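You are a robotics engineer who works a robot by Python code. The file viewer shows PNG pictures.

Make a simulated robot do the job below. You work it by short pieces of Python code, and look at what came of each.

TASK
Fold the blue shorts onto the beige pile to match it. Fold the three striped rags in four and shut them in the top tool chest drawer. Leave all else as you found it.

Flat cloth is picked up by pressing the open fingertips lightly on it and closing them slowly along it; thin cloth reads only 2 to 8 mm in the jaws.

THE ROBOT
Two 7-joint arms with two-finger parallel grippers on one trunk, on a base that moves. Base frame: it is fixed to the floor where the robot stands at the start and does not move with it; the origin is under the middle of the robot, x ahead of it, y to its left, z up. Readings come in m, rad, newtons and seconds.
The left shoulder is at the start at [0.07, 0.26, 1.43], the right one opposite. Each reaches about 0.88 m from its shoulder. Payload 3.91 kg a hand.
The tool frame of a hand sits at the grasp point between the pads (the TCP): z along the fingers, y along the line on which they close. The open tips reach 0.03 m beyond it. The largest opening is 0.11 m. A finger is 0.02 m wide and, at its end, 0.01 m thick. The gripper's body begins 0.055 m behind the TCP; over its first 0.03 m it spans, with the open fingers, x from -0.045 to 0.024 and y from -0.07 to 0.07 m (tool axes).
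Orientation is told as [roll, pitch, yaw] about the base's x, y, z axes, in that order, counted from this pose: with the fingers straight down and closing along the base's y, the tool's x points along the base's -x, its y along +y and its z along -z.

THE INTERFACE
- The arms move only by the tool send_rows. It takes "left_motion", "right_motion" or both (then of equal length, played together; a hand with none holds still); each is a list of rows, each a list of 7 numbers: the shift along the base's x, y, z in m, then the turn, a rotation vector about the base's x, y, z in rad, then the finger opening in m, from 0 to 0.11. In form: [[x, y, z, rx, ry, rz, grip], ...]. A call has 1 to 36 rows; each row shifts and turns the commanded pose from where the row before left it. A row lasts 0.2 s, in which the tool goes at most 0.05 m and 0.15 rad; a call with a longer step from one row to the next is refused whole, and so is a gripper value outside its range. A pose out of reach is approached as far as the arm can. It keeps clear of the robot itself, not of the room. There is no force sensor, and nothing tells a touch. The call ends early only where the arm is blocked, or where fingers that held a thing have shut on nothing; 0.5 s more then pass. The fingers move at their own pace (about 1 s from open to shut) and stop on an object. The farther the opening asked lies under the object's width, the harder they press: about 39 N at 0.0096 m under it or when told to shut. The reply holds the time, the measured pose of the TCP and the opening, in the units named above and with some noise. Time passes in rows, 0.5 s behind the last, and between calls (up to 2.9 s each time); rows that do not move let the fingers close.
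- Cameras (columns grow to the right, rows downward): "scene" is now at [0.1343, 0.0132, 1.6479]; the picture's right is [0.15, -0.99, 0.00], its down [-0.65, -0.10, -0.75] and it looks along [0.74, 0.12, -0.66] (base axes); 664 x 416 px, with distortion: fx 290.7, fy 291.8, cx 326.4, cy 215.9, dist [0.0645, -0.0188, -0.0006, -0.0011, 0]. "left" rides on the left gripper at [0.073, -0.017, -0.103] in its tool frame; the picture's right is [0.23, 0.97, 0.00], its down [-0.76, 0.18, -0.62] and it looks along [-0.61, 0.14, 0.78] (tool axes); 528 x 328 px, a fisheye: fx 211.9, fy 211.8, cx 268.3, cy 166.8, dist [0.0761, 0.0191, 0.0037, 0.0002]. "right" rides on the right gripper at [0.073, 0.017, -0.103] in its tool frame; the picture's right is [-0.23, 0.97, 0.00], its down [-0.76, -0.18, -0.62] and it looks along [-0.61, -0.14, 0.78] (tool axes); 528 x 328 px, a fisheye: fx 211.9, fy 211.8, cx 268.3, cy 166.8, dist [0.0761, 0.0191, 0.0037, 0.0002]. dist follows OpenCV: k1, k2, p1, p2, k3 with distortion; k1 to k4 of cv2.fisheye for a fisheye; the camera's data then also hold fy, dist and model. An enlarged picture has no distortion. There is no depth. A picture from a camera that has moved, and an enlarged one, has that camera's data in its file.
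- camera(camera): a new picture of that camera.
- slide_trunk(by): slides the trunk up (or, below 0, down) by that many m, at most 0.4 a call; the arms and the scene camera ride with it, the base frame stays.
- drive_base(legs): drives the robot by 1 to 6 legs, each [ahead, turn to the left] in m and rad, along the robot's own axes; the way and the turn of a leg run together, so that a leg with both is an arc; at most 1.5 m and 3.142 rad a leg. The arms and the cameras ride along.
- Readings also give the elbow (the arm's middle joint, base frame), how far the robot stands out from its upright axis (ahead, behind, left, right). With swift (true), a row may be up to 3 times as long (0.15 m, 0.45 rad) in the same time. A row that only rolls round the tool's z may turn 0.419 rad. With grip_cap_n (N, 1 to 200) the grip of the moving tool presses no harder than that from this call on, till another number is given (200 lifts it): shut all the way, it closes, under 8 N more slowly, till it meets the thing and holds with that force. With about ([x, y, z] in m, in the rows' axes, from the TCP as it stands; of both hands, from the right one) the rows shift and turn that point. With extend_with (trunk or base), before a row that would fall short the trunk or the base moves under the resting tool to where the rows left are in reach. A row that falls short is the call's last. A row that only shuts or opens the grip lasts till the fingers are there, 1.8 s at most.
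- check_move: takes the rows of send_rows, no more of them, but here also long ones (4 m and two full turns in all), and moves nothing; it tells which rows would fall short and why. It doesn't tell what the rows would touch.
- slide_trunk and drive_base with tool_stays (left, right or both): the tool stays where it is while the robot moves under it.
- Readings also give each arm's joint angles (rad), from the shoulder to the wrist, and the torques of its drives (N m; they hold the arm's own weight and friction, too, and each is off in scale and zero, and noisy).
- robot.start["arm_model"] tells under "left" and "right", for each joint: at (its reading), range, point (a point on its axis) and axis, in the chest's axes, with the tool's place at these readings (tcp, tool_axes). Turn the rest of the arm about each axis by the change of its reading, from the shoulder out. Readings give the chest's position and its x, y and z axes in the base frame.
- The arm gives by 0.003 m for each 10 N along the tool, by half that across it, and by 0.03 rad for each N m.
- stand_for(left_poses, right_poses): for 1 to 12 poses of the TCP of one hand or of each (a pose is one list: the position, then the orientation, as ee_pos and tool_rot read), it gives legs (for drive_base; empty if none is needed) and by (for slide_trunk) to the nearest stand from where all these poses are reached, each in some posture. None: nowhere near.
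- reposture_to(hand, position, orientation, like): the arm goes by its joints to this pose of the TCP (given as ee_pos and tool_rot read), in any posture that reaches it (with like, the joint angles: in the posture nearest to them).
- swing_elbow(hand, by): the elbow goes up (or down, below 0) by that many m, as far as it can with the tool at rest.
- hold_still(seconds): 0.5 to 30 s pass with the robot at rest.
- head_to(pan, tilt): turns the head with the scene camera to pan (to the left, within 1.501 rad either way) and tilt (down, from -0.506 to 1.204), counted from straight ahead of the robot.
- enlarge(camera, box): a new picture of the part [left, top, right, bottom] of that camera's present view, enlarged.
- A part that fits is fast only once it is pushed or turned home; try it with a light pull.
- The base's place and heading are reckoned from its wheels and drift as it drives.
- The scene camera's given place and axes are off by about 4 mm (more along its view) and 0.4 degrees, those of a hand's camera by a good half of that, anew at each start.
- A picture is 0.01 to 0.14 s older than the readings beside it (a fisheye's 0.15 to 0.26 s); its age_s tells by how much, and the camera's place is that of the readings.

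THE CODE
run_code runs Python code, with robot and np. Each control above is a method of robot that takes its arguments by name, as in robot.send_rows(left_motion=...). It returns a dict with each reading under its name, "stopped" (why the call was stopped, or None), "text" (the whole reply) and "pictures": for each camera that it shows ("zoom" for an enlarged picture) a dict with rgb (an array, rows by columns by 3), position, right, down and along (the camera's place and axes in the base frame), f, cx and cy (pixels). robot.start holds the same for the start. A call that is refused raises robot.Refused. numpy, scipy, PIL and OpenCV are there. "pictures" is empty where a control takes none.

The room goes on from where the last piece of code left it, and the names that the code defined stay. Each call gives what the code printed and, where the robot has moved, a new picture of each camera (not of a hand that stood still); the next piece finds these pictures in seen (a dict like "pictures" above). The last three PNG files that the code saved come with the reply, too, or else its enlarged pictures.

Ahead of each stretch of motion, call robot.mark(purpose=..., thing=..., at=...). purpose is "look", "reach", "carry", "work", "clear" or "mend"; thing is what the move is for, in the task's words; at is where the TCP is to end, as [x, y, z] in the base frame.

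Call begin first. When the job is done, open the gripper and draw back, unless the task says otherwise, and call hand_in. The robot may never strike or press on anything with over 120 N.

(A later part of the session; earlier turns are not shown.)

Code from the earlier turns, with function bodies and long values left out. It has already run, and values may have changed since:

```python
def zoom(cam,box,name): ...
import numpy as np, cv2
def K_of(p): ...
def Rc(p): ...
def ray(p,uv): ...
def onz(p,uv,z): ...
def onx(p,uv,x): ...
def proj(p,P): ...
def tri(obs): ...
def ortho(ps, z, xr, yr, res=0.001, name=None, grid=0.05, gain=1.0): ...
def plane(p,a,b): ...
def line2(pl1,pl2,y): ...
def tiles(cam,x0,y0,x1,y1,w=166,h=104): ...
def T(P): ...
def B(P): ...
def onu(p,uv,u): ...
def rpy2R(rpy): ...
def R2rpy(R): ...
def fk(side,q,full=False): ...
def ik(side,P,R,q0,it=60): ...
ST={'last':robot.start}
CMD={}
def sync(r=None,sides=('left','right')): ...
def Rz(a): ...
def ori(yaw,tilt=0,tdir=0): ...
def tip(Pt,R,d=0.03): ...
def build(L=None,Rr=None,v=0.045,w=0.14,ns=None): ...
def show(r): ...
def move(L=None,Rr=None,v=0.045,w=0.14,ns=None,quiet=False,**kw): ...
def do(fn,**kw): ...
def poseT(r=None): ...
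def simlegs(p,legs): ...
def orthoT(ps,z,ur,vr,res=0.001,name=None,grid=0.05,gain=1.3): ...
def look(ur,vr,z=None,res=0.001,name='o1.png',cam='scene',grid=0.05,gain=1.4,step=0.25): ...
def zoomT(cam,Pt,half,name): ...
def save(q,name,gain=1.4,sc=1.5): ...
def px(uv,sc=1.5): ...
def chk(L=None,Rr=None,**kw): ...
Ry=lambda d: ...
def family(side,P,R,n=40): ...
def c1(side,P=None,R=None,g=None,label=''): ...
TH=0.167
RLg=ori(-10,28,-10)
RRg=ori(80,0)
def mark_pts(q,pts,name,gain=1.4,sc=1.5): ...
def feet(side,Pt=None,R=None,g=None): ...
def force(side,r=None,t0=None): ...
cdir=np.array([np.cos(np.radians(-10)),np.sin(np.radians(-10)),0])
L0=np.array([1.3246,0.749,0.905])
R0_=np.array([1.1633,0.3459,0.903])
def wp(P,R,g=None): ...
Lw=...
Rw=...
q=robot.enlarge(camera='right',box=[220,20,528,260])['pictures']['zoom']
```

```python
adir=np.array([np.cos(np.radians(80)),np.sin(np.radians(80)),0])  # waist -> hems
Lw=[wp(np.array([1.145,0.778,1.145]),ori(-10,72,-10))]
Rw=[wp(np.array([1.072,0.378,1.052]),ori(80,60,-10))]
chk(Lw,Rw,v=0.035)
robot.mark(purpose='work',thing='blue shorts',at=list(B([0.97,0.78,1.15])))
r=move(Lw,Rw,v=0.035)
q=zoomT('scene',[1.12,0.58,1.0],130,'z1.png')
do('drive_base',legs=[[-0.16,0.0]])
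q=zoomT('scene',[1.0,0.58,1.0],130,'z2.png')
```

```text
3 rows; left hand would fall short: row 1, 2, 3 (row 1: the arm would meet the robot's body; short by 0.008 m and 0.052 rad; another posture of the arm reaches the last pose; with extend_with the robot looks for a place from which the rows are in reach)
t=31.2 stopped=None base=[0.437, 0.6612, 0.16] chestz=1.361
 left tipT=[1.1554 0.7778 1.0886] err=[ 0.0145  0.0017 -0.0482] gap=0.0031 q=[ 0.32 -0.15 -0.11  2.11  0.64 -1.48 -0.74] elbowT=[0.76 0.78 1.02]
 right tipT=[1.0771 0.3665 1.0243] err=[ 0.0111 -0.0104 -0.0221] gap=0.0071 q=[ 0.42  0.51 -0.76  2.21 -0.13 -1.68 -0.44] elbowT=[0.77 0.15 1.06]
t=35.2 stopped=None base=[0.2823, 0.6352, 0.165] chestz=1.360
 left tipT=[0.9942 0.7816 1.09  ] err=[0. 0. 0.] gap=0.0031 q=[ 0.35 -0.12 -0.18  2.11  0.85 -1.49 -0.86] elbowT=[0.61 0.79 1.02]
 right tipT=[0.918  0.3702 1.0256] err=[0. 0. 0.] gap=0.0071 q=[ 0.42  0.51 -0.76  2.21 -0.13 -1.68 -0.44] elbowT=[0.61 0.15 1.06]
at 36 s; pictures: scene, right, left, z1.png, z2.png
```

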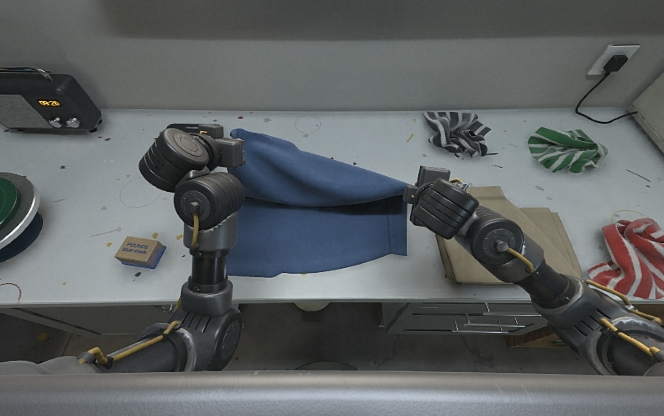

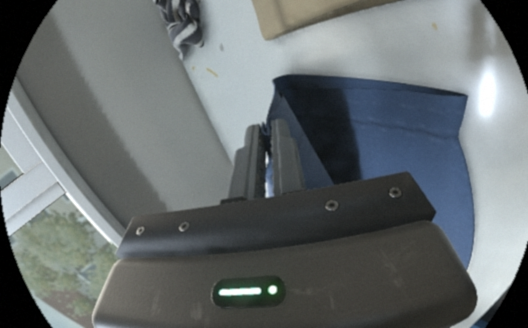

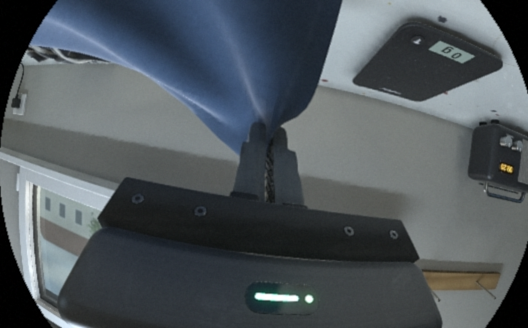

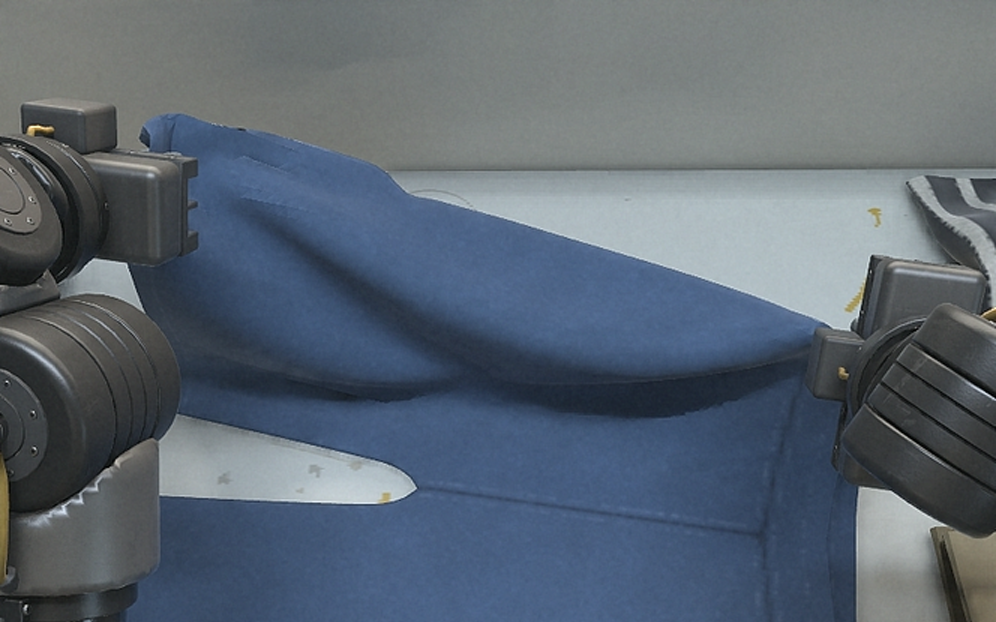

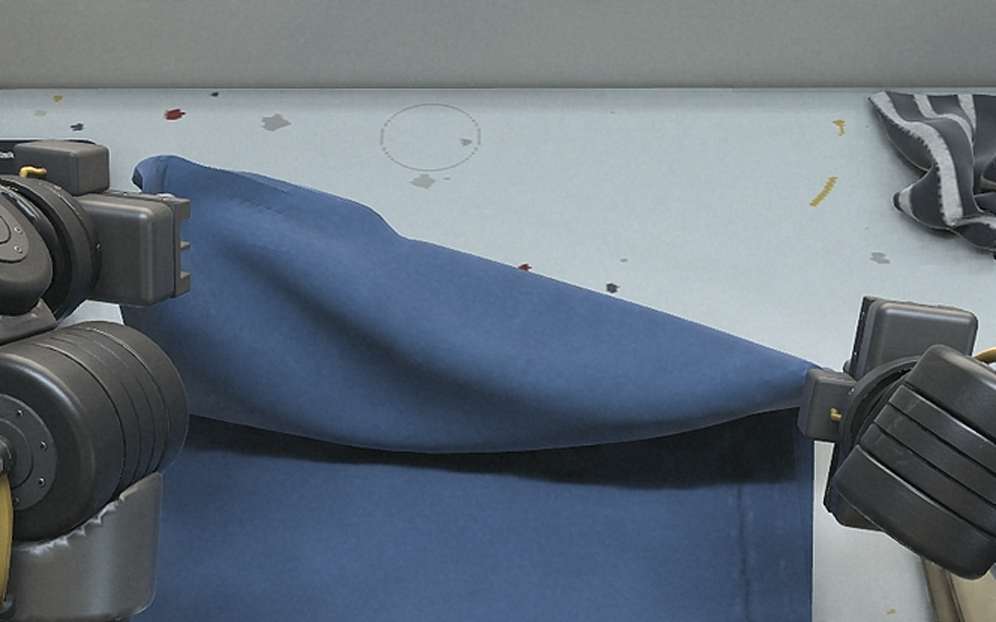

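```python
def feas(L=None,Rr=None,verbose=True,**kw):
    rows,cur=build(L,Rr,**kw)
    n=len(next(iter(rows.values())))
    r=robot.check_move(**{k+'_motion':x[:36] for k,x in rows.items()})
    ok='every row is in reach' in r['text'].split('\n')[0] and 'short' not in r['text']
    if verbose and (not ok or verbose>1): print(n,'rows;',r['text'][:700])
    return ok
class Short(Exception): pass
def move(L=None,Rr=None,v=0.045,w=0.14,ns=None,quiet=False,check=True,**kw):
    if check and not feas(L,Rr,v=v,w=w,ns=ns): raise Short()
    rows,cur=build(L,Rr,v,w,ns)
    n=len(next(iter(rows.values())))
    for a in range(0,n,36):
        r=robot.send_rows(**{k+'_motion':x[a:a+36] for k,x in rows.items()},**kw)
        ST['last']=r
        if r['stopped'] or 'short' in r['text']:
            print('STOPPED',r['text'][:400]); sync(r,tuple(rows))
            for k in rows: CMD[k][2]=cur[k][2]
            show(r); raise Short()
    for k in cur: CMD[k]=cur[k]
    if not quiet: show(r)
    return r
for k,g in (('left',0.0),('right',0.0)): CMD[k][2]=g
print(R2rpy(Rz(-TH)@CMD['left'][1]),R2rpy(Rz(-TH)@CMD['right'][1]))
for tl in (55,70,85):
    print('L',tl); feas([wp(np.array([0.92,0.81,1.09]),ori(-10,(tl+55)/2,-10)),wp(np.array([0.85,0.835,1.02]),ori(-10,tl,-10)),wp(np.array([0.80,0.85,0.93]),ori(-10,tl,-10))],None,verbose=2)
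for tr in (45,60,75):
    print('R',tr); feas(None,[wp(np.array([0.88,0.385,1.02]),ori(80,(tr+45)/2,-10)),wp(np.array([0.84,0.39,0.975]),ori(80,tr,-10)),wp(np.array([0.81,0.395,0.93]),ori(80,tr,-10))],verbose=2)
ps,raw=look((0.68,1.40),(0.25,1.0),z=0.905,res=0.001,name='o1.png')
```

```text
[-0.002 -0.951 -0.17 ] [-0.817  0.     1.399]
L 55
8 rows; left hand would fall short: row 5, 6, 7, 8 (row 5: the arm would meet the robot's body; short by 0.017 m and 0.0 rad; another posture of the arm reaches the last pose; with extend_with the robot looks for a place from which the rows are in reach)
L 70
8 rows; left hand would fall short: row 2, 3, 4, 5, 6, 7, 8 (row 2: the arm would meet the robot's body; short by 0.02 m and 0.035 rad; another posture of the arm reaches the last pose; with extend_with the robot looks for a place from which the rows are in reach)
L 85
8 rows; left hand would fall short: row 1, 2, 3, 4, 5, 6, 7, 8 (row 1: the arm would meet the robot's body; short by 0.038 m and 0.122 rad; another posture of the arm reaches the last pose; with extend_with the robot looks for a place from which the rows are in reach)
R 45
5 rows; right hand would fall short: row 2, 3, 4, 5 (row 2: the arm would meet the robot's body; short by 0.02 m and 0.0 rad; another posture of the arm reaches the last pose; with extend_with the robot looks for a place from which the rows are in reach)
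R 60
5 rows; every row is in reach
R 75
6 rows; right hand would fall short: row 4, 6 (row 4: joint 6 at its end (1 is at the shoulder); short by 0.03 m and 0.122 rad; another posture of the arm reaches the last pose; with extend_with the robot looks for a place from which the rows are in reach)
at 36 s; pictures: scene, o1.png
```

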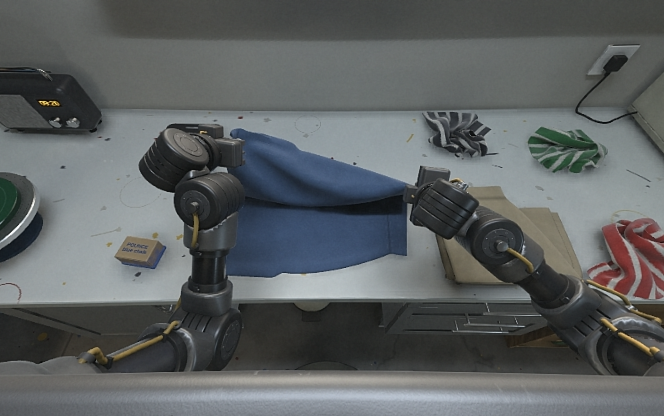

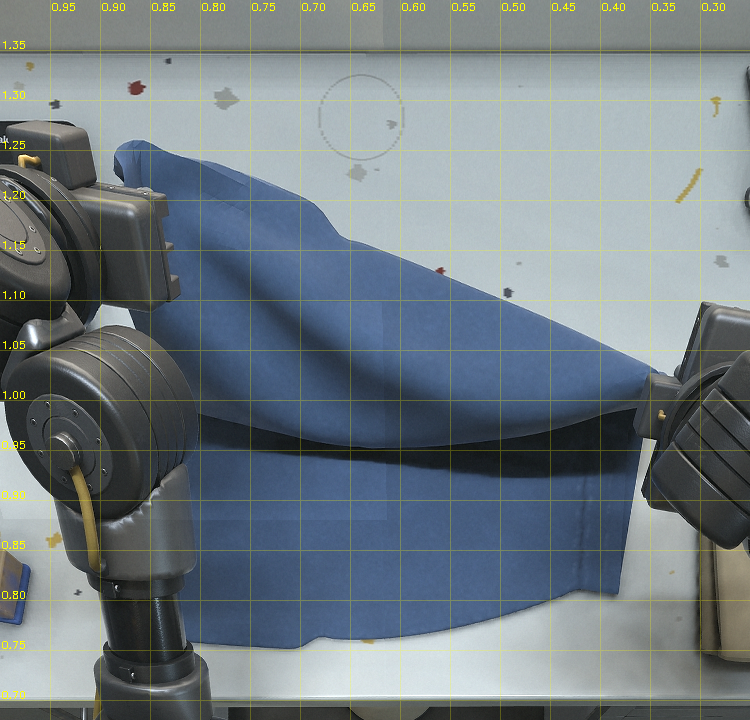

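```python
def P7(w): return [*map(float,w[0]),*map(float,R2rpy(w[1]))]
Lw=[wp(np.array([0.92,0.81,1.09]),ori(-10,65,-10)),wp(np.array([0.85,0.835,1.02]),ori(-10,75,-10)),wp(np.array([0.80,0.85,0.93]),ori(-10,75,-10))]
Rw=[wp(np.array([0.88,0.385,1.02]),ori(80,55,-10)),wp(np.array([0.84,0.39,0.975]),ori(80,60,-10)),wp(np.array([0.81,0.395,0.93]),ori(80,60,-10))]
r=robot.stand_for(left_poses=[P7(w) for w in Lw],right_poses=[P7(w) for w in Rw]); print(r['text'])
def chestP(P,base=None,cz=None):
    r=ST['last']; x,y,h=base if base is not None else r['robot x, y, heading']; cz=cz or r['chest position'][2]
    return Rz(-h)@(np.array(P)-[x,y,cz]),Rz(-h)
def ikq(side,w,du=0,cz=None,q0=None,dh=0):
    x,y,h=ST['last']['robot x, y, heading']
    p,M=chestP(w[0],(x+du*np.cos(h),y+du*np.sin(h),h+dh),cz)
    q,e,er=ik(side,p,M@w[1],q0 if q0 is not None else ST['last'][side+'_joint angles'])
    return q.round(2),round(e,3),round(er,3)
for du,cz in ((0,None),(0,1.43),(-0.1,None),(-0.1,1.43)):
    print(du,cz)
    for w in Lw: print(' L',ikq('left',w,du,cz))
    for w in Rw: print(' R',ikq('right',w,du,cz))
```

```text
legs: []
by: 0.0
0 None
 L (array([ 0.32, -0.38,  0.16,  2.39,  1.45, -1.54, -1.99]), np.float64(0.022), np.float64(0.09))
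 L (array([ 0.42, -0.38,  0.97,  2.4 ,  1.45, -1.99, -2.73]), np.float64(0.134), np.float64(0.386))
 L (array([ 1.11, -0.34,  2.55,  2.11,  0.42, -1.99, -2.98]), np.float64(0.042), np.float64(0.227))
 R (array([ 0.63,  0.62, -1.15,  2.3 , -0.56, -1.78,  0.32]), np.float64(0.0), np.float64(0.0))
 R (array([ 0.75,  0.59, -1.52,  2.25, -0.84, -1.92,  0.89]), np.float64(0.0), np.float64(0.0))
 R (array([ 0.79,  0.52, -1.75,  2.17, -0.87, -1.98,  1.12]), np.float64(0.0), np.float64(0.0))
0 1.43
 L (array([ 0.53, -0.38,  0.74,  2.31,  1.45, -1.63, -2.64]), np.float64(0.156), np.float64(0.413))
 L (array([ 1.25, -0.38,  2.55,  2.1 ,  0.46, -1.99, -2.98]), np.float64(0.014), np.float64(0.079))
 L (array([-0.42, -0.18,  0.5 ,  1.83, -0.69, -0.08, -0.09]), np.float64(0.0), np.float64(0.0))
 R (array([ 0.86,  0.6 , -1.57,  2.13, -0.76, -1.7 ,  0.87]), np.float64(0.0), np.float64(0.0))
 R (array([ 0.9 ,  0.48, -1.87,  2.04, -0.9 , -1.87,  1.28]), np.float64(0.0), np.float64(0.0))
 R (array([ 0.86,  0.4 , -2.01,  1.92, -0.92, -1.91,  1.45]), np.float64(0.0), np.float64(0.0))
-0.1 None
 L (array([ 0.87, -0.38,  0.86,  2.13,  1.45, -1.42, -2.59]), np.float64(0.183), np.float64(0.35))
 L (array([ 1.54, -0.38,  2.55,  2.08,  0.36, -1.77, -2.87]), np.float64(0.02), np.float64(0.036))
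 L (array([-0.19, -0.17,  0.47,  1.92, -0.68, -0.37,  0.01]), np.float64(0.0), np.float64(0.0))
 R (array([ 0.79,  0.6 , -1.19,  2.02, -0.35, -1.54,  0.13]), np.float64(0.0), np.float64(0.0))
 R (array([ 1.05,  0.55, -1.7 ,  2.01, -0.74, -1.63,  0.95]), np.float64(0.0), np.float64(0.0))
 R (array([ 1.04,  0.47, -1.85,  1.96, -0.86, -1.68,  1.21]), np.float64(0.0), np.float64(0.0))
-0.1 1.43
 L (array([ 1.53, -0.38,  2.52,  1.98, -0.55, -1.36, -1.86]), np.float64(0.137), np.float64(0.257))
 L (array([-0.09, -0.14,  0.37,  1.88, -0.57, -0.46,  0.01]), np.float64(0.0), np.float64(0.0))
 L (array([-0.14, -0.23,  0.6 ,  1.65, -0.74, -0.22, -0.19]), np.float64(0.0), np.float64(0.0))
 R (array([ 1.08,  0.58, -1.77,  1.87, -0.25, -1.42,  0.51]), np.float64(0.0), np.float64(0.0))
 R (array([ 1.2 ,  0.37, -2.12,  1.81, -0.77, -1.54,  1.37]), np.float64(0.0), np.float64(0.0))
 R (array([ 1.13,  0.27, -2.21,  1.72, -0.88, -1.58,  1.59]), np.float64(0.0), np.float64(0.0))
at 36 s; pictures: scene
```

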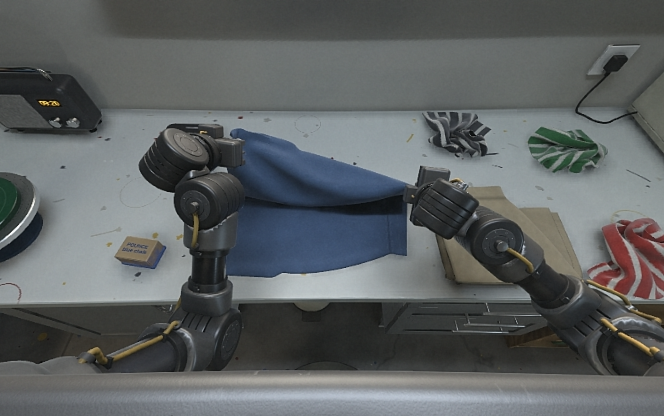

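```python
import time
t0=time.time()
for td in (-5,0,6,12):
  for tl in (60,75):
    Lw=[wp(np.array([0.975,0.785,1.085]),ori(td,55,td)),wp(np.array([0.91,0.81,1.06]),ori(td,(tl+55)/2,td)),wp(np.array([0.845,0.835,1.0]),ori(td,tl,td)),wp(np.array([0.80,0.85,0.93]),ori(td,tl,td))]
    print('L',td,tl,end=' '); feas(Lw,None,verbose=2)
print(time.time()-t0)
```

```text
L -5 60 8 rows; every row is in reach
L -5 75 8 rows; left hand would fall short: row 2 (row 2: the arm can't take that pose from this posture; short by 0.01 m and 0.017 rad; another posture of the arm reaches the last pose; with extend_with the robot looks for a place from which the rows are in reach)
L 0 60 9 rows; left hand would fall short: row 8, 9 (row 8: joint 5, 7 at its end (1 is at the shoulder); short by 0.022 m and 0.0 rad; another posture of the arm reaches the last pose; with extend_with the robot looks for a place from which the rows are in reach)
L 0 75 9 rows; left hand would fall short: row 6, 7, 8, 9 (row 6: joint 7 at its end (1 is at the shoulder); short by 0.018 m and 0.035 rad; another posture of the arm reaches the last pose; with extend_with the robot looks for a place from which the rows are in reach)
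L 6 60 9 rows; left hand would fall short: row 9 (row 9: joint 3, 7 at its end (1 is at the shoulder); short by 0.01 m and 0.0 rad; another posture of the arm reaches the last pose; with extend_with the robot looks for a place from which the rows are in reach)
L 6 75 9 rows; left hand would fall short: row 7, 8, 9 (row 7: joint 6 at its end (1 is at the shoulder); short by 0.02 m and 0.035 rad; another posture of the arm reaches the last pose; with extend_with the robot looks for a place from which the rows are in reach)
L 12 60 10 rows; every row is in reach
L 12 75 10 rows; left hand would fall short: row 8, 9, 10 (row 8: joint 3, 6 at its end (1 is at the shoulder); short by 0.023 m and 0.052 rad; another posture of the arm reaches the last pose; with extend_with the robot looks for a place from which the rows are in reach)
0.8844428062438965
at 36 s; pictures: scene
```

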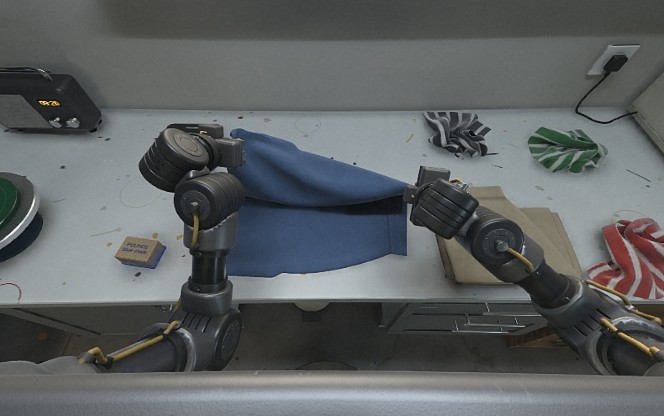

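```python
def Lpath(td,tl): return [wp(np.array([0.975,0.785,1.085]),ori(td,55,td)),wp(np.array([0.91,0.803,1.06]),ori(td,(tl+55)/2,td)),wp(np.array([0.85,0.822,1.01]),ori(td,tl,td)),wp(np.array([0.815,0.835,0.96]),ori(td,tl,td))]
def Rpath(td,tr): return [wp(np.array([0.905,0.376,1.025]),ori(80,49,-10)),wp(np.array([0.875,0.386,1.01]),ori(80,(tr+47)/2,td)),wp(np.array([0.845,0.394,0.98]),ori(80,tr,td)),wp(np.array([0.828,0.399,0.95]),ori(80,tr,td))]
okL=[(td,tl) for tl in (75,70,65,60) for td in (-8,-6,-5,-4,-3) if feas(Lpath(td,tl),Rpath(-10,60),verbose=0,v=0.03)]
print(okL)
okR=[(td,tr) for tr in (70,65,60,55) for td in (-10,0,10) if feas(None,Rpath(td,tr),verbose=0,v=0.03)]
print(okR)
```

```text
[(-6, 75), (-4, 75), (-5, 70), (-4, 70), (-5, 65), (-5, 60)]
[(0, 70), (-10, 65), (0, 65), (-10, 60), (0, 60), (-10, 55), (0, 55)]
at 36 s; pictures: scene
```

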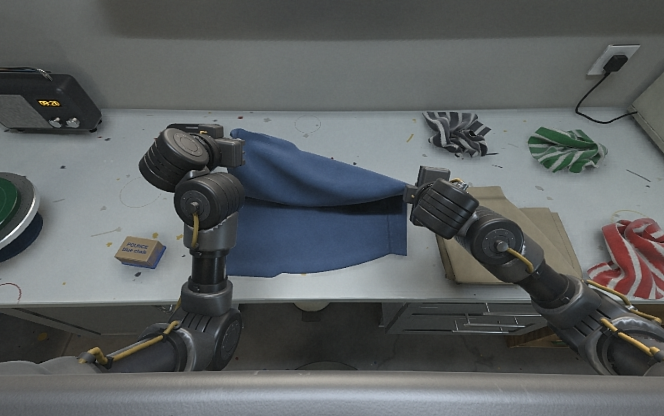

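```python
Lw=Lpath(-5,70); Rw=Rpath(-10,58)
robot.mark(purpose='work',thing='blue shorts',at=list(Lw[-1][0]))
r=move(Lw,Rw,v=0.03)
ps,raw=look((0.64,1.2),(0.25,1.0),z=0.91,res=0.0008,name='o1.png')
```

```text
t=38.9 stopped=None base=[0.2824, 0.6352, 0.165] chestz=1.360
 left tipT=[0.817  0.8352 0.9588] err=[ 0.0019  0.0007 -0.0011] gap=0.0031 q=[-0.49  0.08  0.03  2.24 -0.11 -0.52  0.1 ] elbowT=[0.3  0.87 1.01]
 right tipT=[0.8298 0.3993 0.949 ] err=[ 0.0018  0.0006 -0.001 ] gap=0.0071 q=[ 0.69  0.55 -1.48  2.2  -0.94 -1.92  0.96] elbowT=[0.67 0.15 1.1 ]
at 39 s; pictures: scene, right, left, o1.png
```

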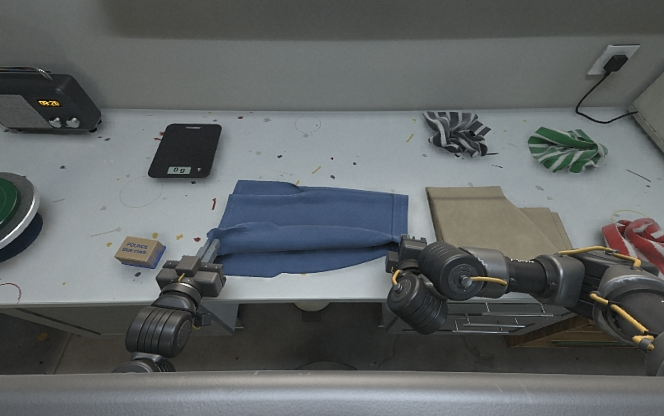

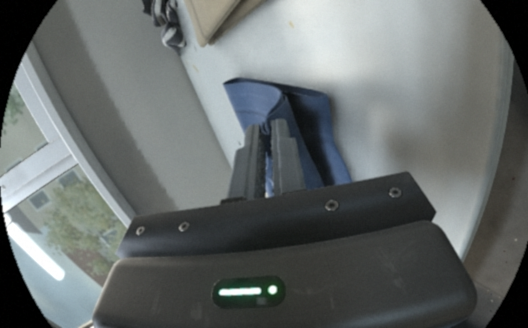

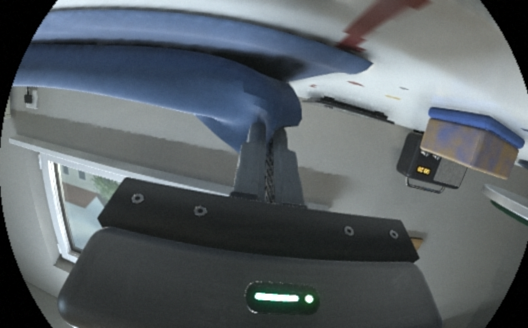

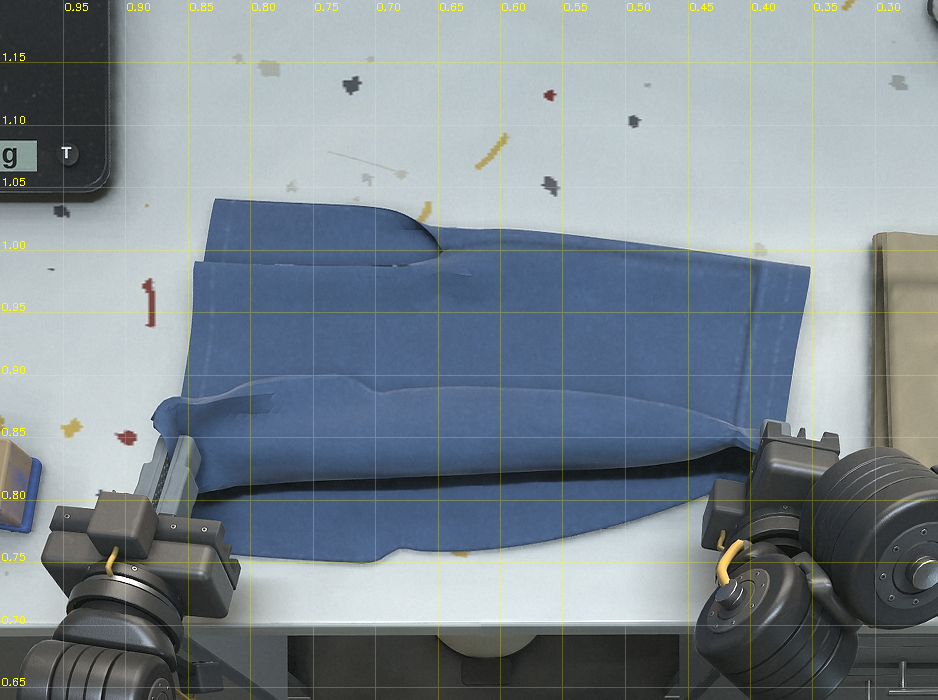

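```python
def Lp(td,tl): return [wp(np.array([0.86,0.818,1.035]),ori(td,(70+tl)/2,td)),wp(np.array([0.935,0.800,1.10]),ori(td,tl,td))]
def Rp(td,tr): return [wp(np.array([0.86,0.393,0.995]),ori(80,(58+tr)/2,td)),wp(np.array([0.90,0.385,1.035]),ori(80,tr,td))]
okL=[(td,tl) for tl in (125,115,105) for td in (-5,-10) if feas(Lp(td,tl),None,verbose=0,v=0.03)]
okR=[(td,tr) for tr in (85,75,65,58) for td in (-10,-5,0) if feas(None,Rp(td,tr),verbose=0,v=0.03)]
print(okL,okR)
Lw=Lp(*okL[0]); Rw=Rp(*okR[0])
robot.mark(purpose='mend',thing='blue shorts',at=list(Lw[-1][0]))
r=move(Lw,Rw,v=0.03)
q=zoomT('scene',[0.95,0.6,1.0],130,'z1.png')
```

```text
[(-5, 125), (-10, 125), (-5, 115), (-10, 115), (-5, 105), (-10, 105)] [(-10, 75), (-5, 75), (0, 75), (-10, 65), (-5, 65), (0, 65), (-10, 58), (-5, 58), (0, 58)]
t=42.0 stopped=None base=[0.2824, 0.6352, 0.165] chestz=1.360
 left tipT=[0.9375 0.7999 1.0973] err=[ 0.0024  0.0005 -0.0027] gap=0.0028 q=[-0.1  -0.02 -0.03  1.74 -0.07  0.54 -0.02] elbowT=[0.45 0.83 0.98]
 right tipT=[0.9023 0.386  1.0338] err=[ 0.0022  0.0012 -0.0011] gap=0.0068 q=[ 1.02  0.54 -1.73  2.18 -0.88 -2.    1.08] elbowT=[0.74 0.15 1.18]
at 42 s; pictures: scene, right, left, z1.png
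```

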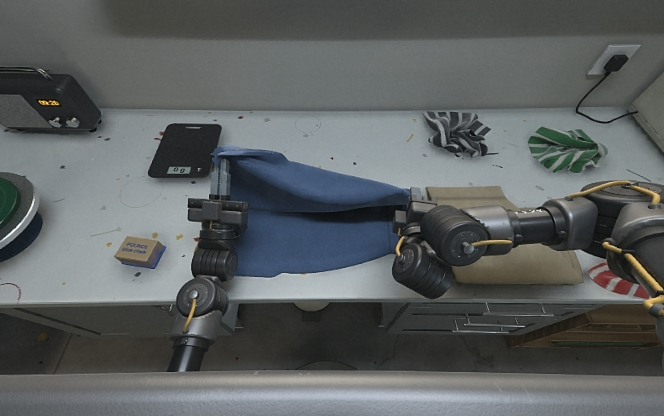

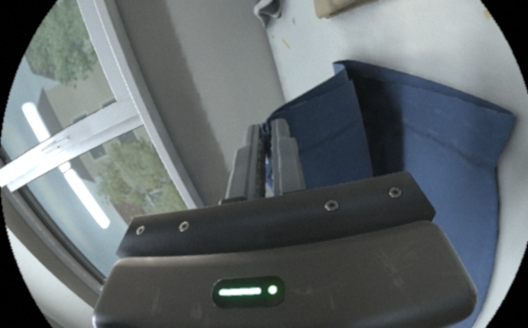

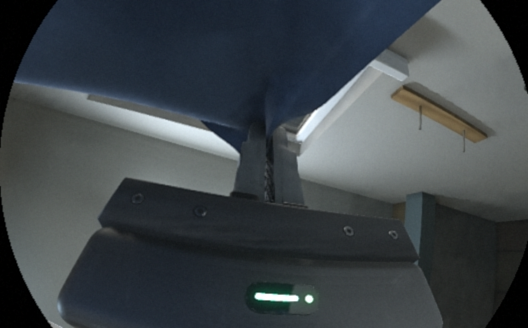

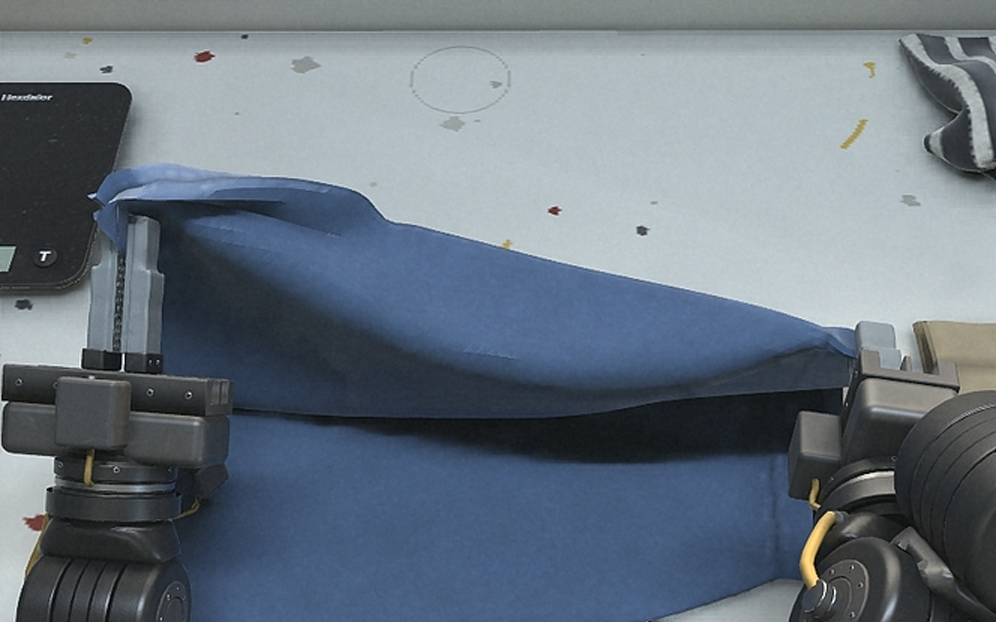

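```python
Lw=[wp(np.array([0.885,0.822,1.04]),ori(-5,100,-5)),wp(np.array([0.86,0.835,0.985]),ori(-5,72,-5))]
Rw=[wp(np.array([0.85,0.394,0.985]),ori(80,62,-10)),wp(np.array([0.826,0.398,0.933]),ori(80,50,-10))]
robot.mark(purpose='work',thing='blue shorts',at=list(Lw[-1][0]))
r=move(Lw,Rw,v=0.035)
ps,raw=look((0.64,1.2),(0.25,1.0),z=0.91,res=0.0008,name='o1.png')
```

```text
t=45.0 stopped=None base=[0.2823, 0.6352, 0.165] chestz=1.360
 left tipT=[0.8623 0.8347 0.9832] err=[ 0.0023  0.0001 -0.0017] gap=0.0028 q=[-0.36  0.09  0.02  2.22 -0.12 -0.59  0.12] elbowT=[0.35 0.87 1.  ]
 right tipT=[0.8276 0.399  0.9323] err=[ 0.0014  0.0012 -0.0007] gap=0.0071 q=[ 0.76  0.6  -1.57  2.2  -0.6  -1.77  0.72] elbowT=[0.68 0.13 1.12]
at 45 s; pictures: scene, right, left, o1.png
```

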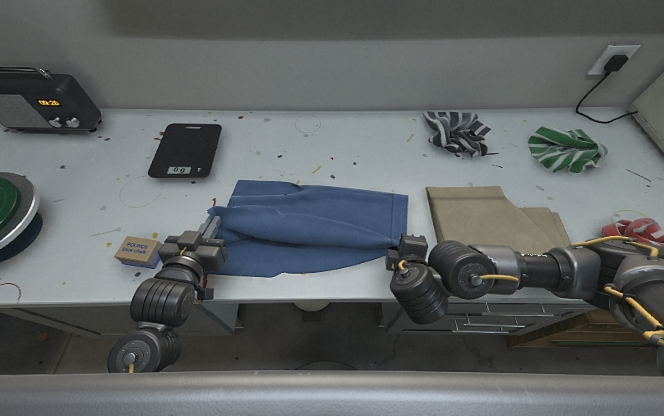

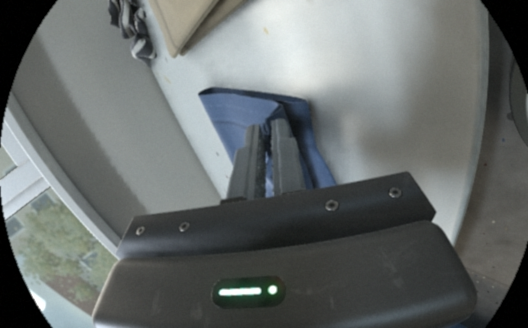

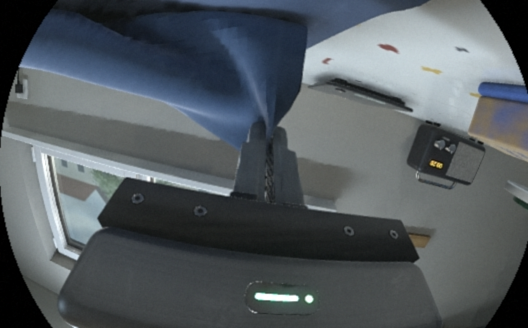

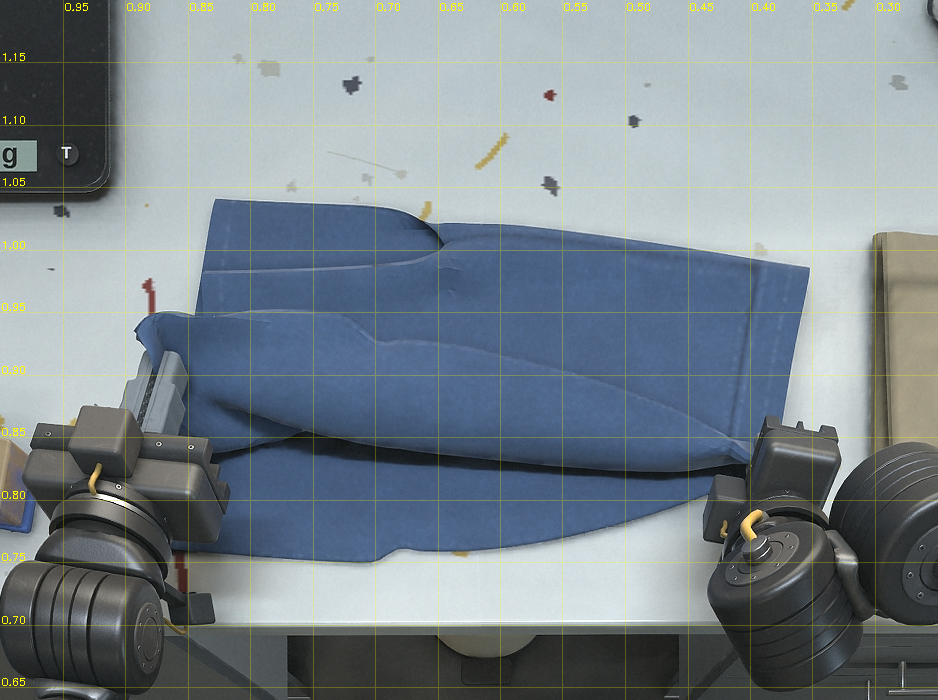

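```python
robot.mark(purpose='mend',thing='blue shorts',at=list(B([0.80,0.90,1.02])))
Lw=[wp(np.array([0.855,0.836,0.975]),ori(-5,70,-5),0.04),wp(np.array([0.80,0.865,0.99]),ori(-8,58,-5),0.055),wp(np.array([0.80,0.93,1.01]),ori(-30,40,-5),0.06)]
r=move(Lw,None,v=0.035,ns=[3,0,0])
ps,raw=look((0.64,1.2),(0.25,1.0),z=0.91,res=0.0008,name='o1.png')
```

```text
t=47.4 stopped=None base=[0.2823, 0.6352, 0.165] chestz=1.361
 left tipT=[0.8006 0.93   1.0085] err=[ 0.0006  0.0002 -0.0015] gap=0.0583 q=[ 0.34  1.2  -0.65  2.48 -1.07 -0.96  1.74] elbowT=[0.53 1.18 1.22]
 right tipT=[0.8276 0.3994 0.9324] err=[ 0.0013  0.0016 -0.0006] gap=0.0071 q=[ 0.76  0.6  -1.57  2.2  -0.6  -1.77  0.73] elbowT=[0.68 0.13 1.12]
at 47 s; pictures: scene, left, o1.png
```

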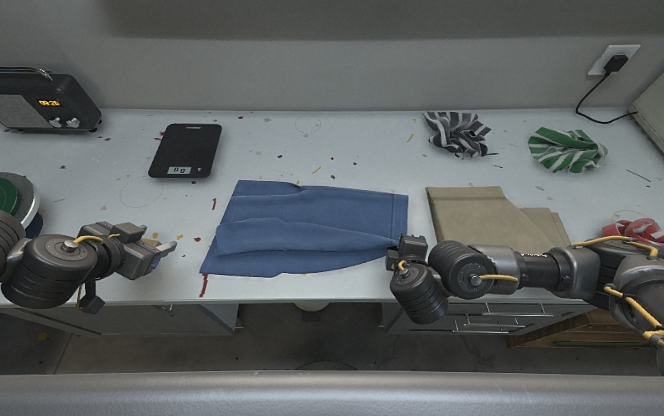

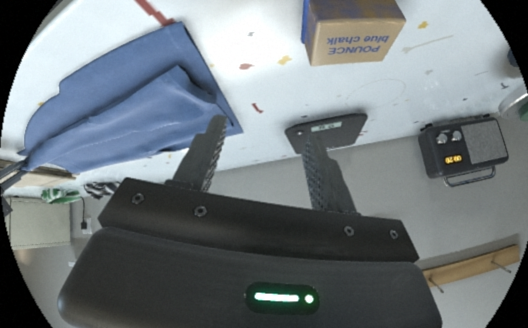

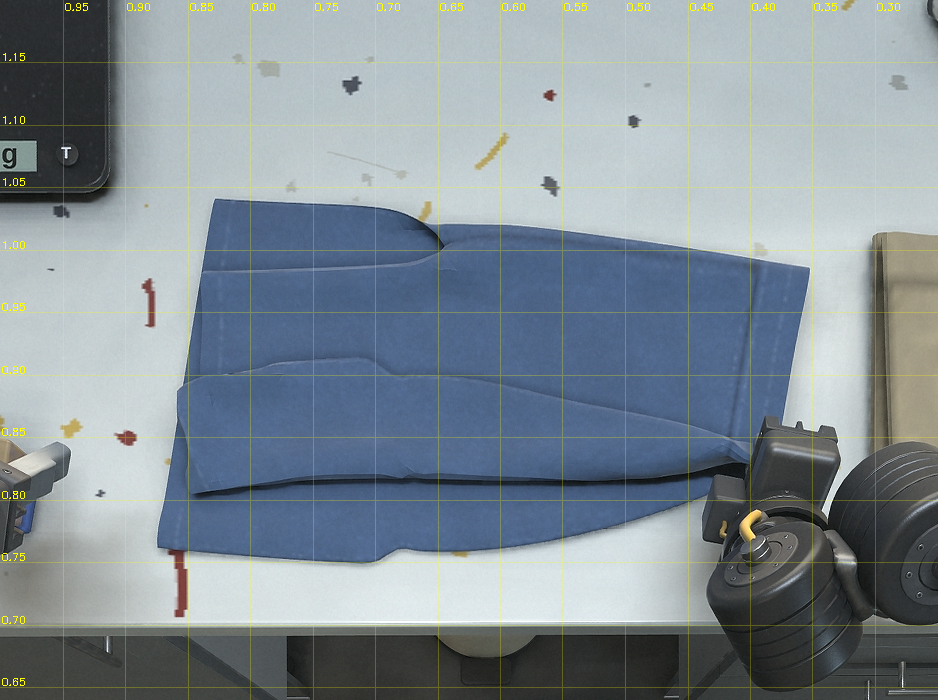

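```python
qa=zoomT('scene',[0.87,0.76,0.92],62,'z1.png')
qb=zoomT('left',[0.88,0.78,0.92],75,'z2.png')
```

```text
at 47 s; pictures: z1.png, z2.png
```

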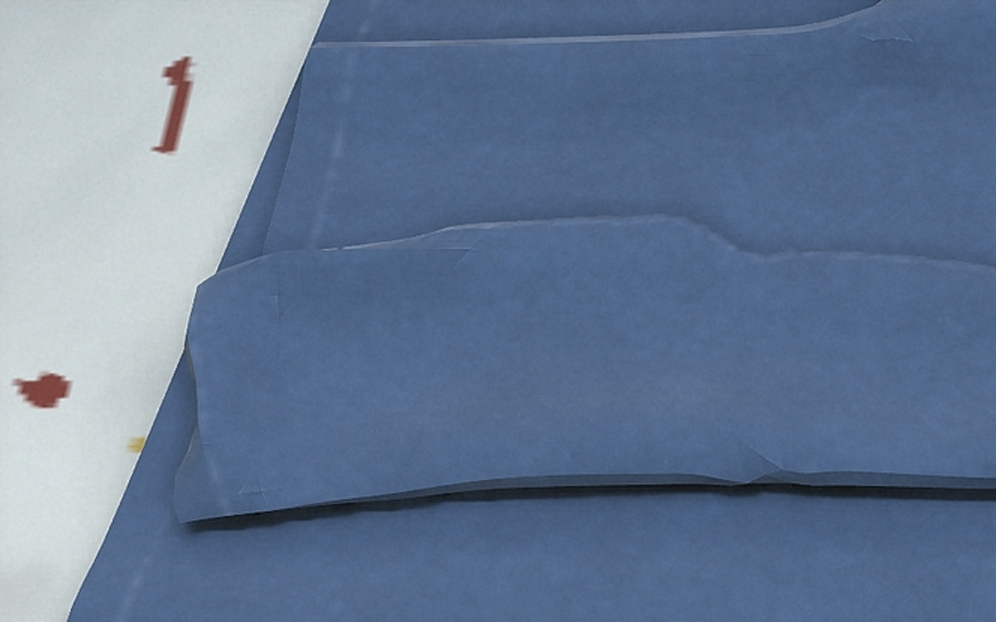

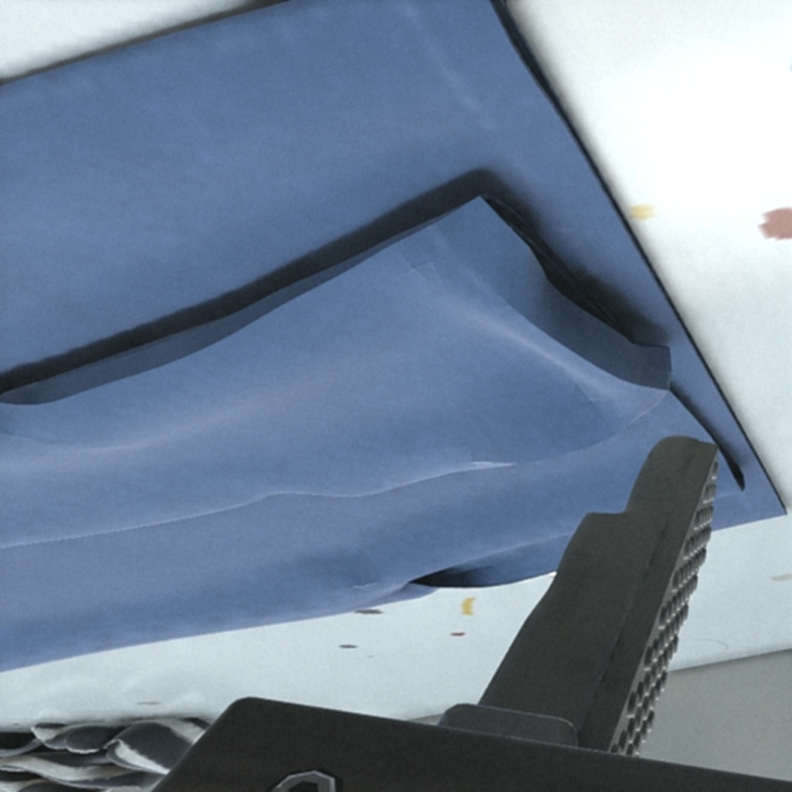

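```python
def tt(qa,a,qb,b):
    X,e=tri([(qa,px(a)),(qb,px(b))]); print(T(X).round(4),'miss %.4f'%(2*e[0])); return T(X)
tt(qa,(198,287),qb,(668,391)); tt(qa,(183,522),qb,(483,197)); tt(qa,(685,218),qb,(270,494)); tt(qa,(313,45),qb,(742,489)); tt(qa,(325,250),qb,(513,464)); tt(qa,(136,444),qb,(642,211)); tt(qa,(255,492),qb,(415,265))
def curve3d(qa,pts_a,qb,pts_b):
    pb=np.array([px(b) for b in pts_b]); s=np.r_[0,np.cumsum(np.linalg.norm(np.diff(pb,axis=0),axis=1))]
    ss=np.linspace(0,s[-1],400); dense=np.c_[np.interp(ss,s,pb[:,0]),np.interp(ss,s,pb[:,1])]
    for a in pts_a:
        res=[tri([(qa,px(a)),(qb,b)]) for b in dense]; i=np.argmin([r[1][0] for r in res]); print(a,T(res[i][0]).round(4),round(res[i][1][0],4))
curve3d(qa,[(275,253),(400,241),(450,227),(600,216),(750,251),(900,254)],qb,[(668,391),(620,432),(560,456),(480,466),(400,487),(340,497),(270,494),(200,515),(100,535),(0,547)])
```

```text
[0.8794 0.8529 0.9225] miss 0.0000
[0.8057 0.8469 0.9095] miss 0.0006
[0.8925 0.6984 0.9236] miss 0.0206
[0.9784 0.8358 0.9138] miss 0.0022
[0.876  0.8052 0.9408] miss 0.0109
[0.8367 0.8711 0.898 ] miss 0.0011
[0.8112 0.8239 0.9169] miss 0.0008
(275, 253) [0.8902 0.8301 0.9251] 0.0
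(400, 241) [0.8953 0.792  0.924 ] 0.0
(450, 227) [0.9045 0.779  0.9177] 0.0001
(600, 216) [0.9126 0.7331 0.9112] 0.0
(750, 251) [0.8999 0.6838 0.91  ] 0.0
(900, 254) [0.8994 0.6357 0.9089] 0.0
at 47 s; pictures: none, as the robot has not moved
```

```python
RL2=ori(-97,0)
Lw=[wp(np.array([0.85,0.85,0.985]),ori(-70,18,0),0.055),wp(np.array([0.888,0.787,0.94]),RL2,0.05)]
full=Lw+[wp(np.array([0.888,0.787,0.909]),RL2,0.05),wp(np.array([0.868,0.787,0.909]),RL2,0.0),wp(np.array([0.93,0.78,1.05]),ori(-97,25,-10)),wp(np.array([1.04,0.765,1.18]),ori(-97,45,-10))]
print(feas(full,None,verbose=2))
robot.mark(purpose='mend',thing='blue shorts',at=list(full[2][0]))
r=move(Lw,None,v=0.04)
ql=zoomT('left',[0.888,0.787,0.915],90,None); mark_pts(ql,feet('left',[0.888,0.787,0.912]),'z1.png')
```

```text
21 rows; every row is in reach
True
t=50.3 stopped=None base=[0.2823, 0.6352, 0.165] chestz=1.361
 left tipT=[0.8889 0.7872 0.9399] err=[ 0.001   0.0004 -0.0001] gap=0.0493 q=[ 1.48  0.48 -1.88  1.69 -1.23 -0.12  1.08] elbowT=[0.8  0.99 1.32]
 right tipT=[0.8273 0.3994 0.9325] err=[ 0.001   0.0016 -0.0005] gap=0.0071 q=[ 0.76  0.6  -1.57  2.2  -0.61 -1.77  0.73] elbowT=[0.68 0.13 1.12]
at 50 s; pictures: scene, left, z1.png
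```

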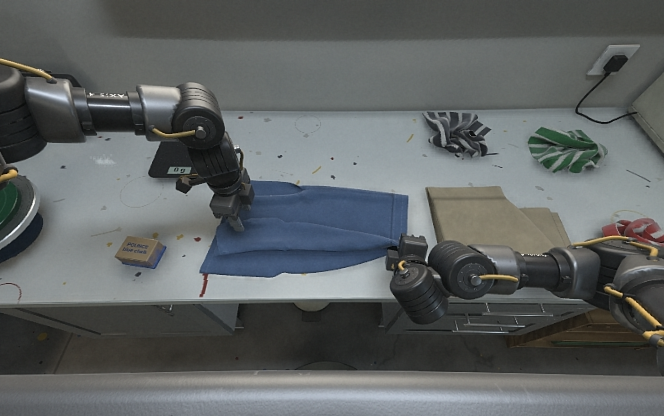

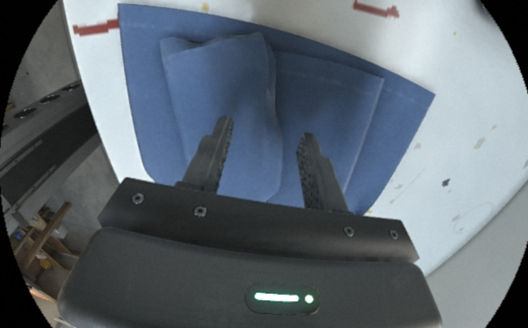

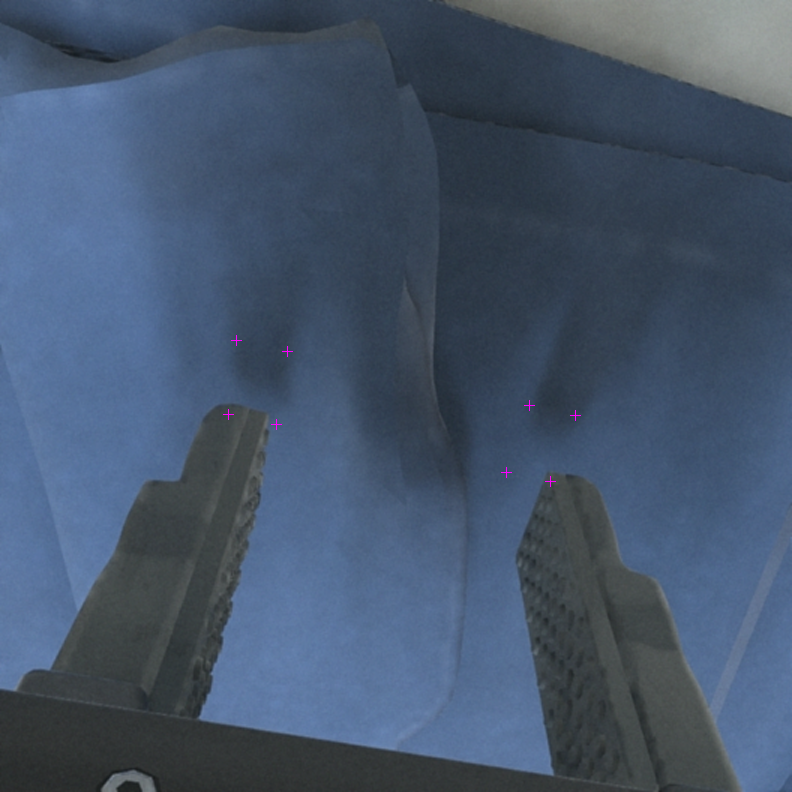

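```python
r=move([wp(np.array([0.887,0.787,0.9095]),RL2,0.05)],None,v=0.015)
ql=zoomT('left',[0.888,0.787,0.915],70,'z1.png')
r=move([wp(np.array([0.867,0.7895,0.9095]),RL2,0.0),None],None,ns=[7,1])
ql=zoomT('left',[0.87,0.787,0.915],90,'z2.png')
```

```text
t=51.5 stopped=None base=[0.2824, 0.6352, 0.165] chestz=1.361
 left tipT=[0.8883 0.787  0.909 ] err=[ 0.0014  0.0003 -0.0005] gap=0.0493 q=[ 1.42  0.47 -1.9   1.63 -1.18 -0.16  1.03] elbowT=[0.8  0.98 1.3 ]
 right tipT=[0.8275 0.3989 0.9323] err=[ 0.0013  0.0011 -0.0007] gap=0.0071 q=[ 0.76  0.6  -1.57  2.2  -0.61 -1.77  0.73] elbowT=[0.68 0.13 1.12]
t=53.2 stopped=None base=[0.2824, 0.6352, 0.165] chestz=1.361
 left tipT=[0.8683 0.7889 0.9092] err=[ 0.0013 -0.0003 -0.0003] gap=0.0031 q=[ 1.41  0.49 -1.9   1.72 -1.19 -0.2   1.09] elbowT=[0.79 0.99 1.3 ]
 right tipT=[0.8275 0.3989 0.9323] err=[ 0.0013  0.0011 -0.0007] gap=0.0071 q=[ 0.76  0.6  -1.57  2.2  -0.61 -1.77  0.73] elbowT=[0.68 0.13 1.12]
at 53 s; pictures: scene, left, z1.png, z2.png
```

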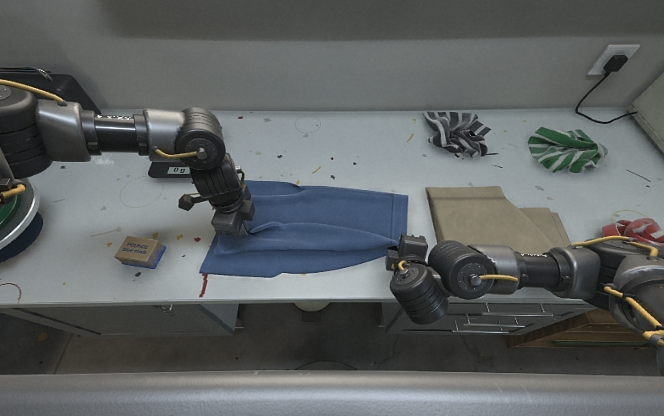

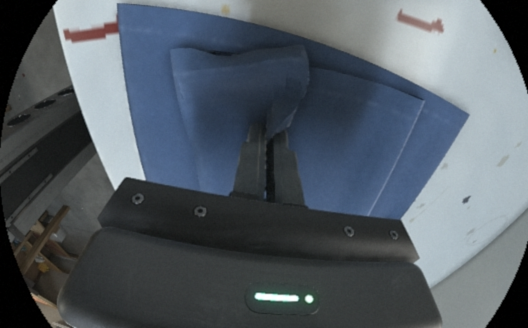

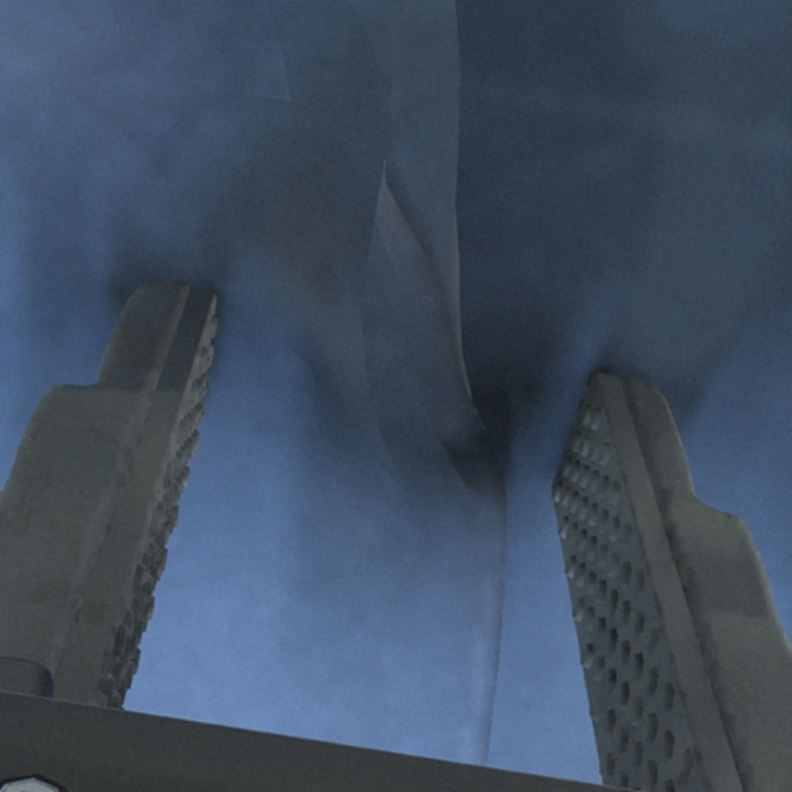

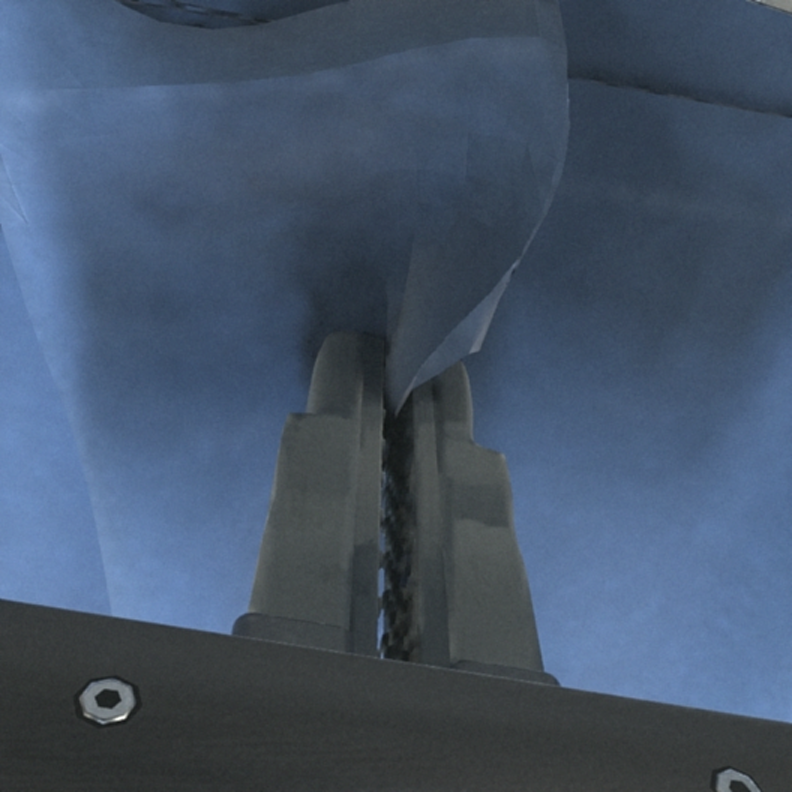

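```python
Lw=[wp(np.array([0.878,0.787,0.98]),ori(-97,10,-10)),wp(np.array([0.96,0.772,1.105]),ori(-98,30,-10)),wp(np.array([1.075,0.755,1.18]),ori(-100,40,-10))]
Rw=[wp(np.array([0.845,0.394,0.97]),ori(80,50,-10)),wp(np.array([0.915,0.383,1.035]),ori(80,52,-10)),wp(np.array([1.0,0.372,1.068]),ori(80,50,-10))]
robot.mark(purpose='mend',thing='blue shorts',at=list(Lw[-1][0]))
r=move(Lw,Rw,v=0.035)
q=zoomT('scene',[1.0,0.6,1.03],135,'z1.png')
```

```text
t=56.6 stopped=None base=[0.2823, 0.6352, 0.165] chestz=1.360
 left tipT=[1.0768 0.7546 1.1784] err=[ 0.0018 -0.     -0.0016] gap=0.0031 q=[ 1.78  0.52 -1.72  1.69 -1.11 -0.4   0.93] elbowT=[0.79 1.   1.43]
 right tipT=[1.0022 0.3731 1.0672] err=[ 0.002   0.0016 -0.0007] gap=0.0071 q=[ 0.57  0.42 -0.74  2.03  0.06 -1.63 -0.69] elbowT=[0.66 0.18 1.08]
at 58 s; pictures: scene, right, left, z1.png
```

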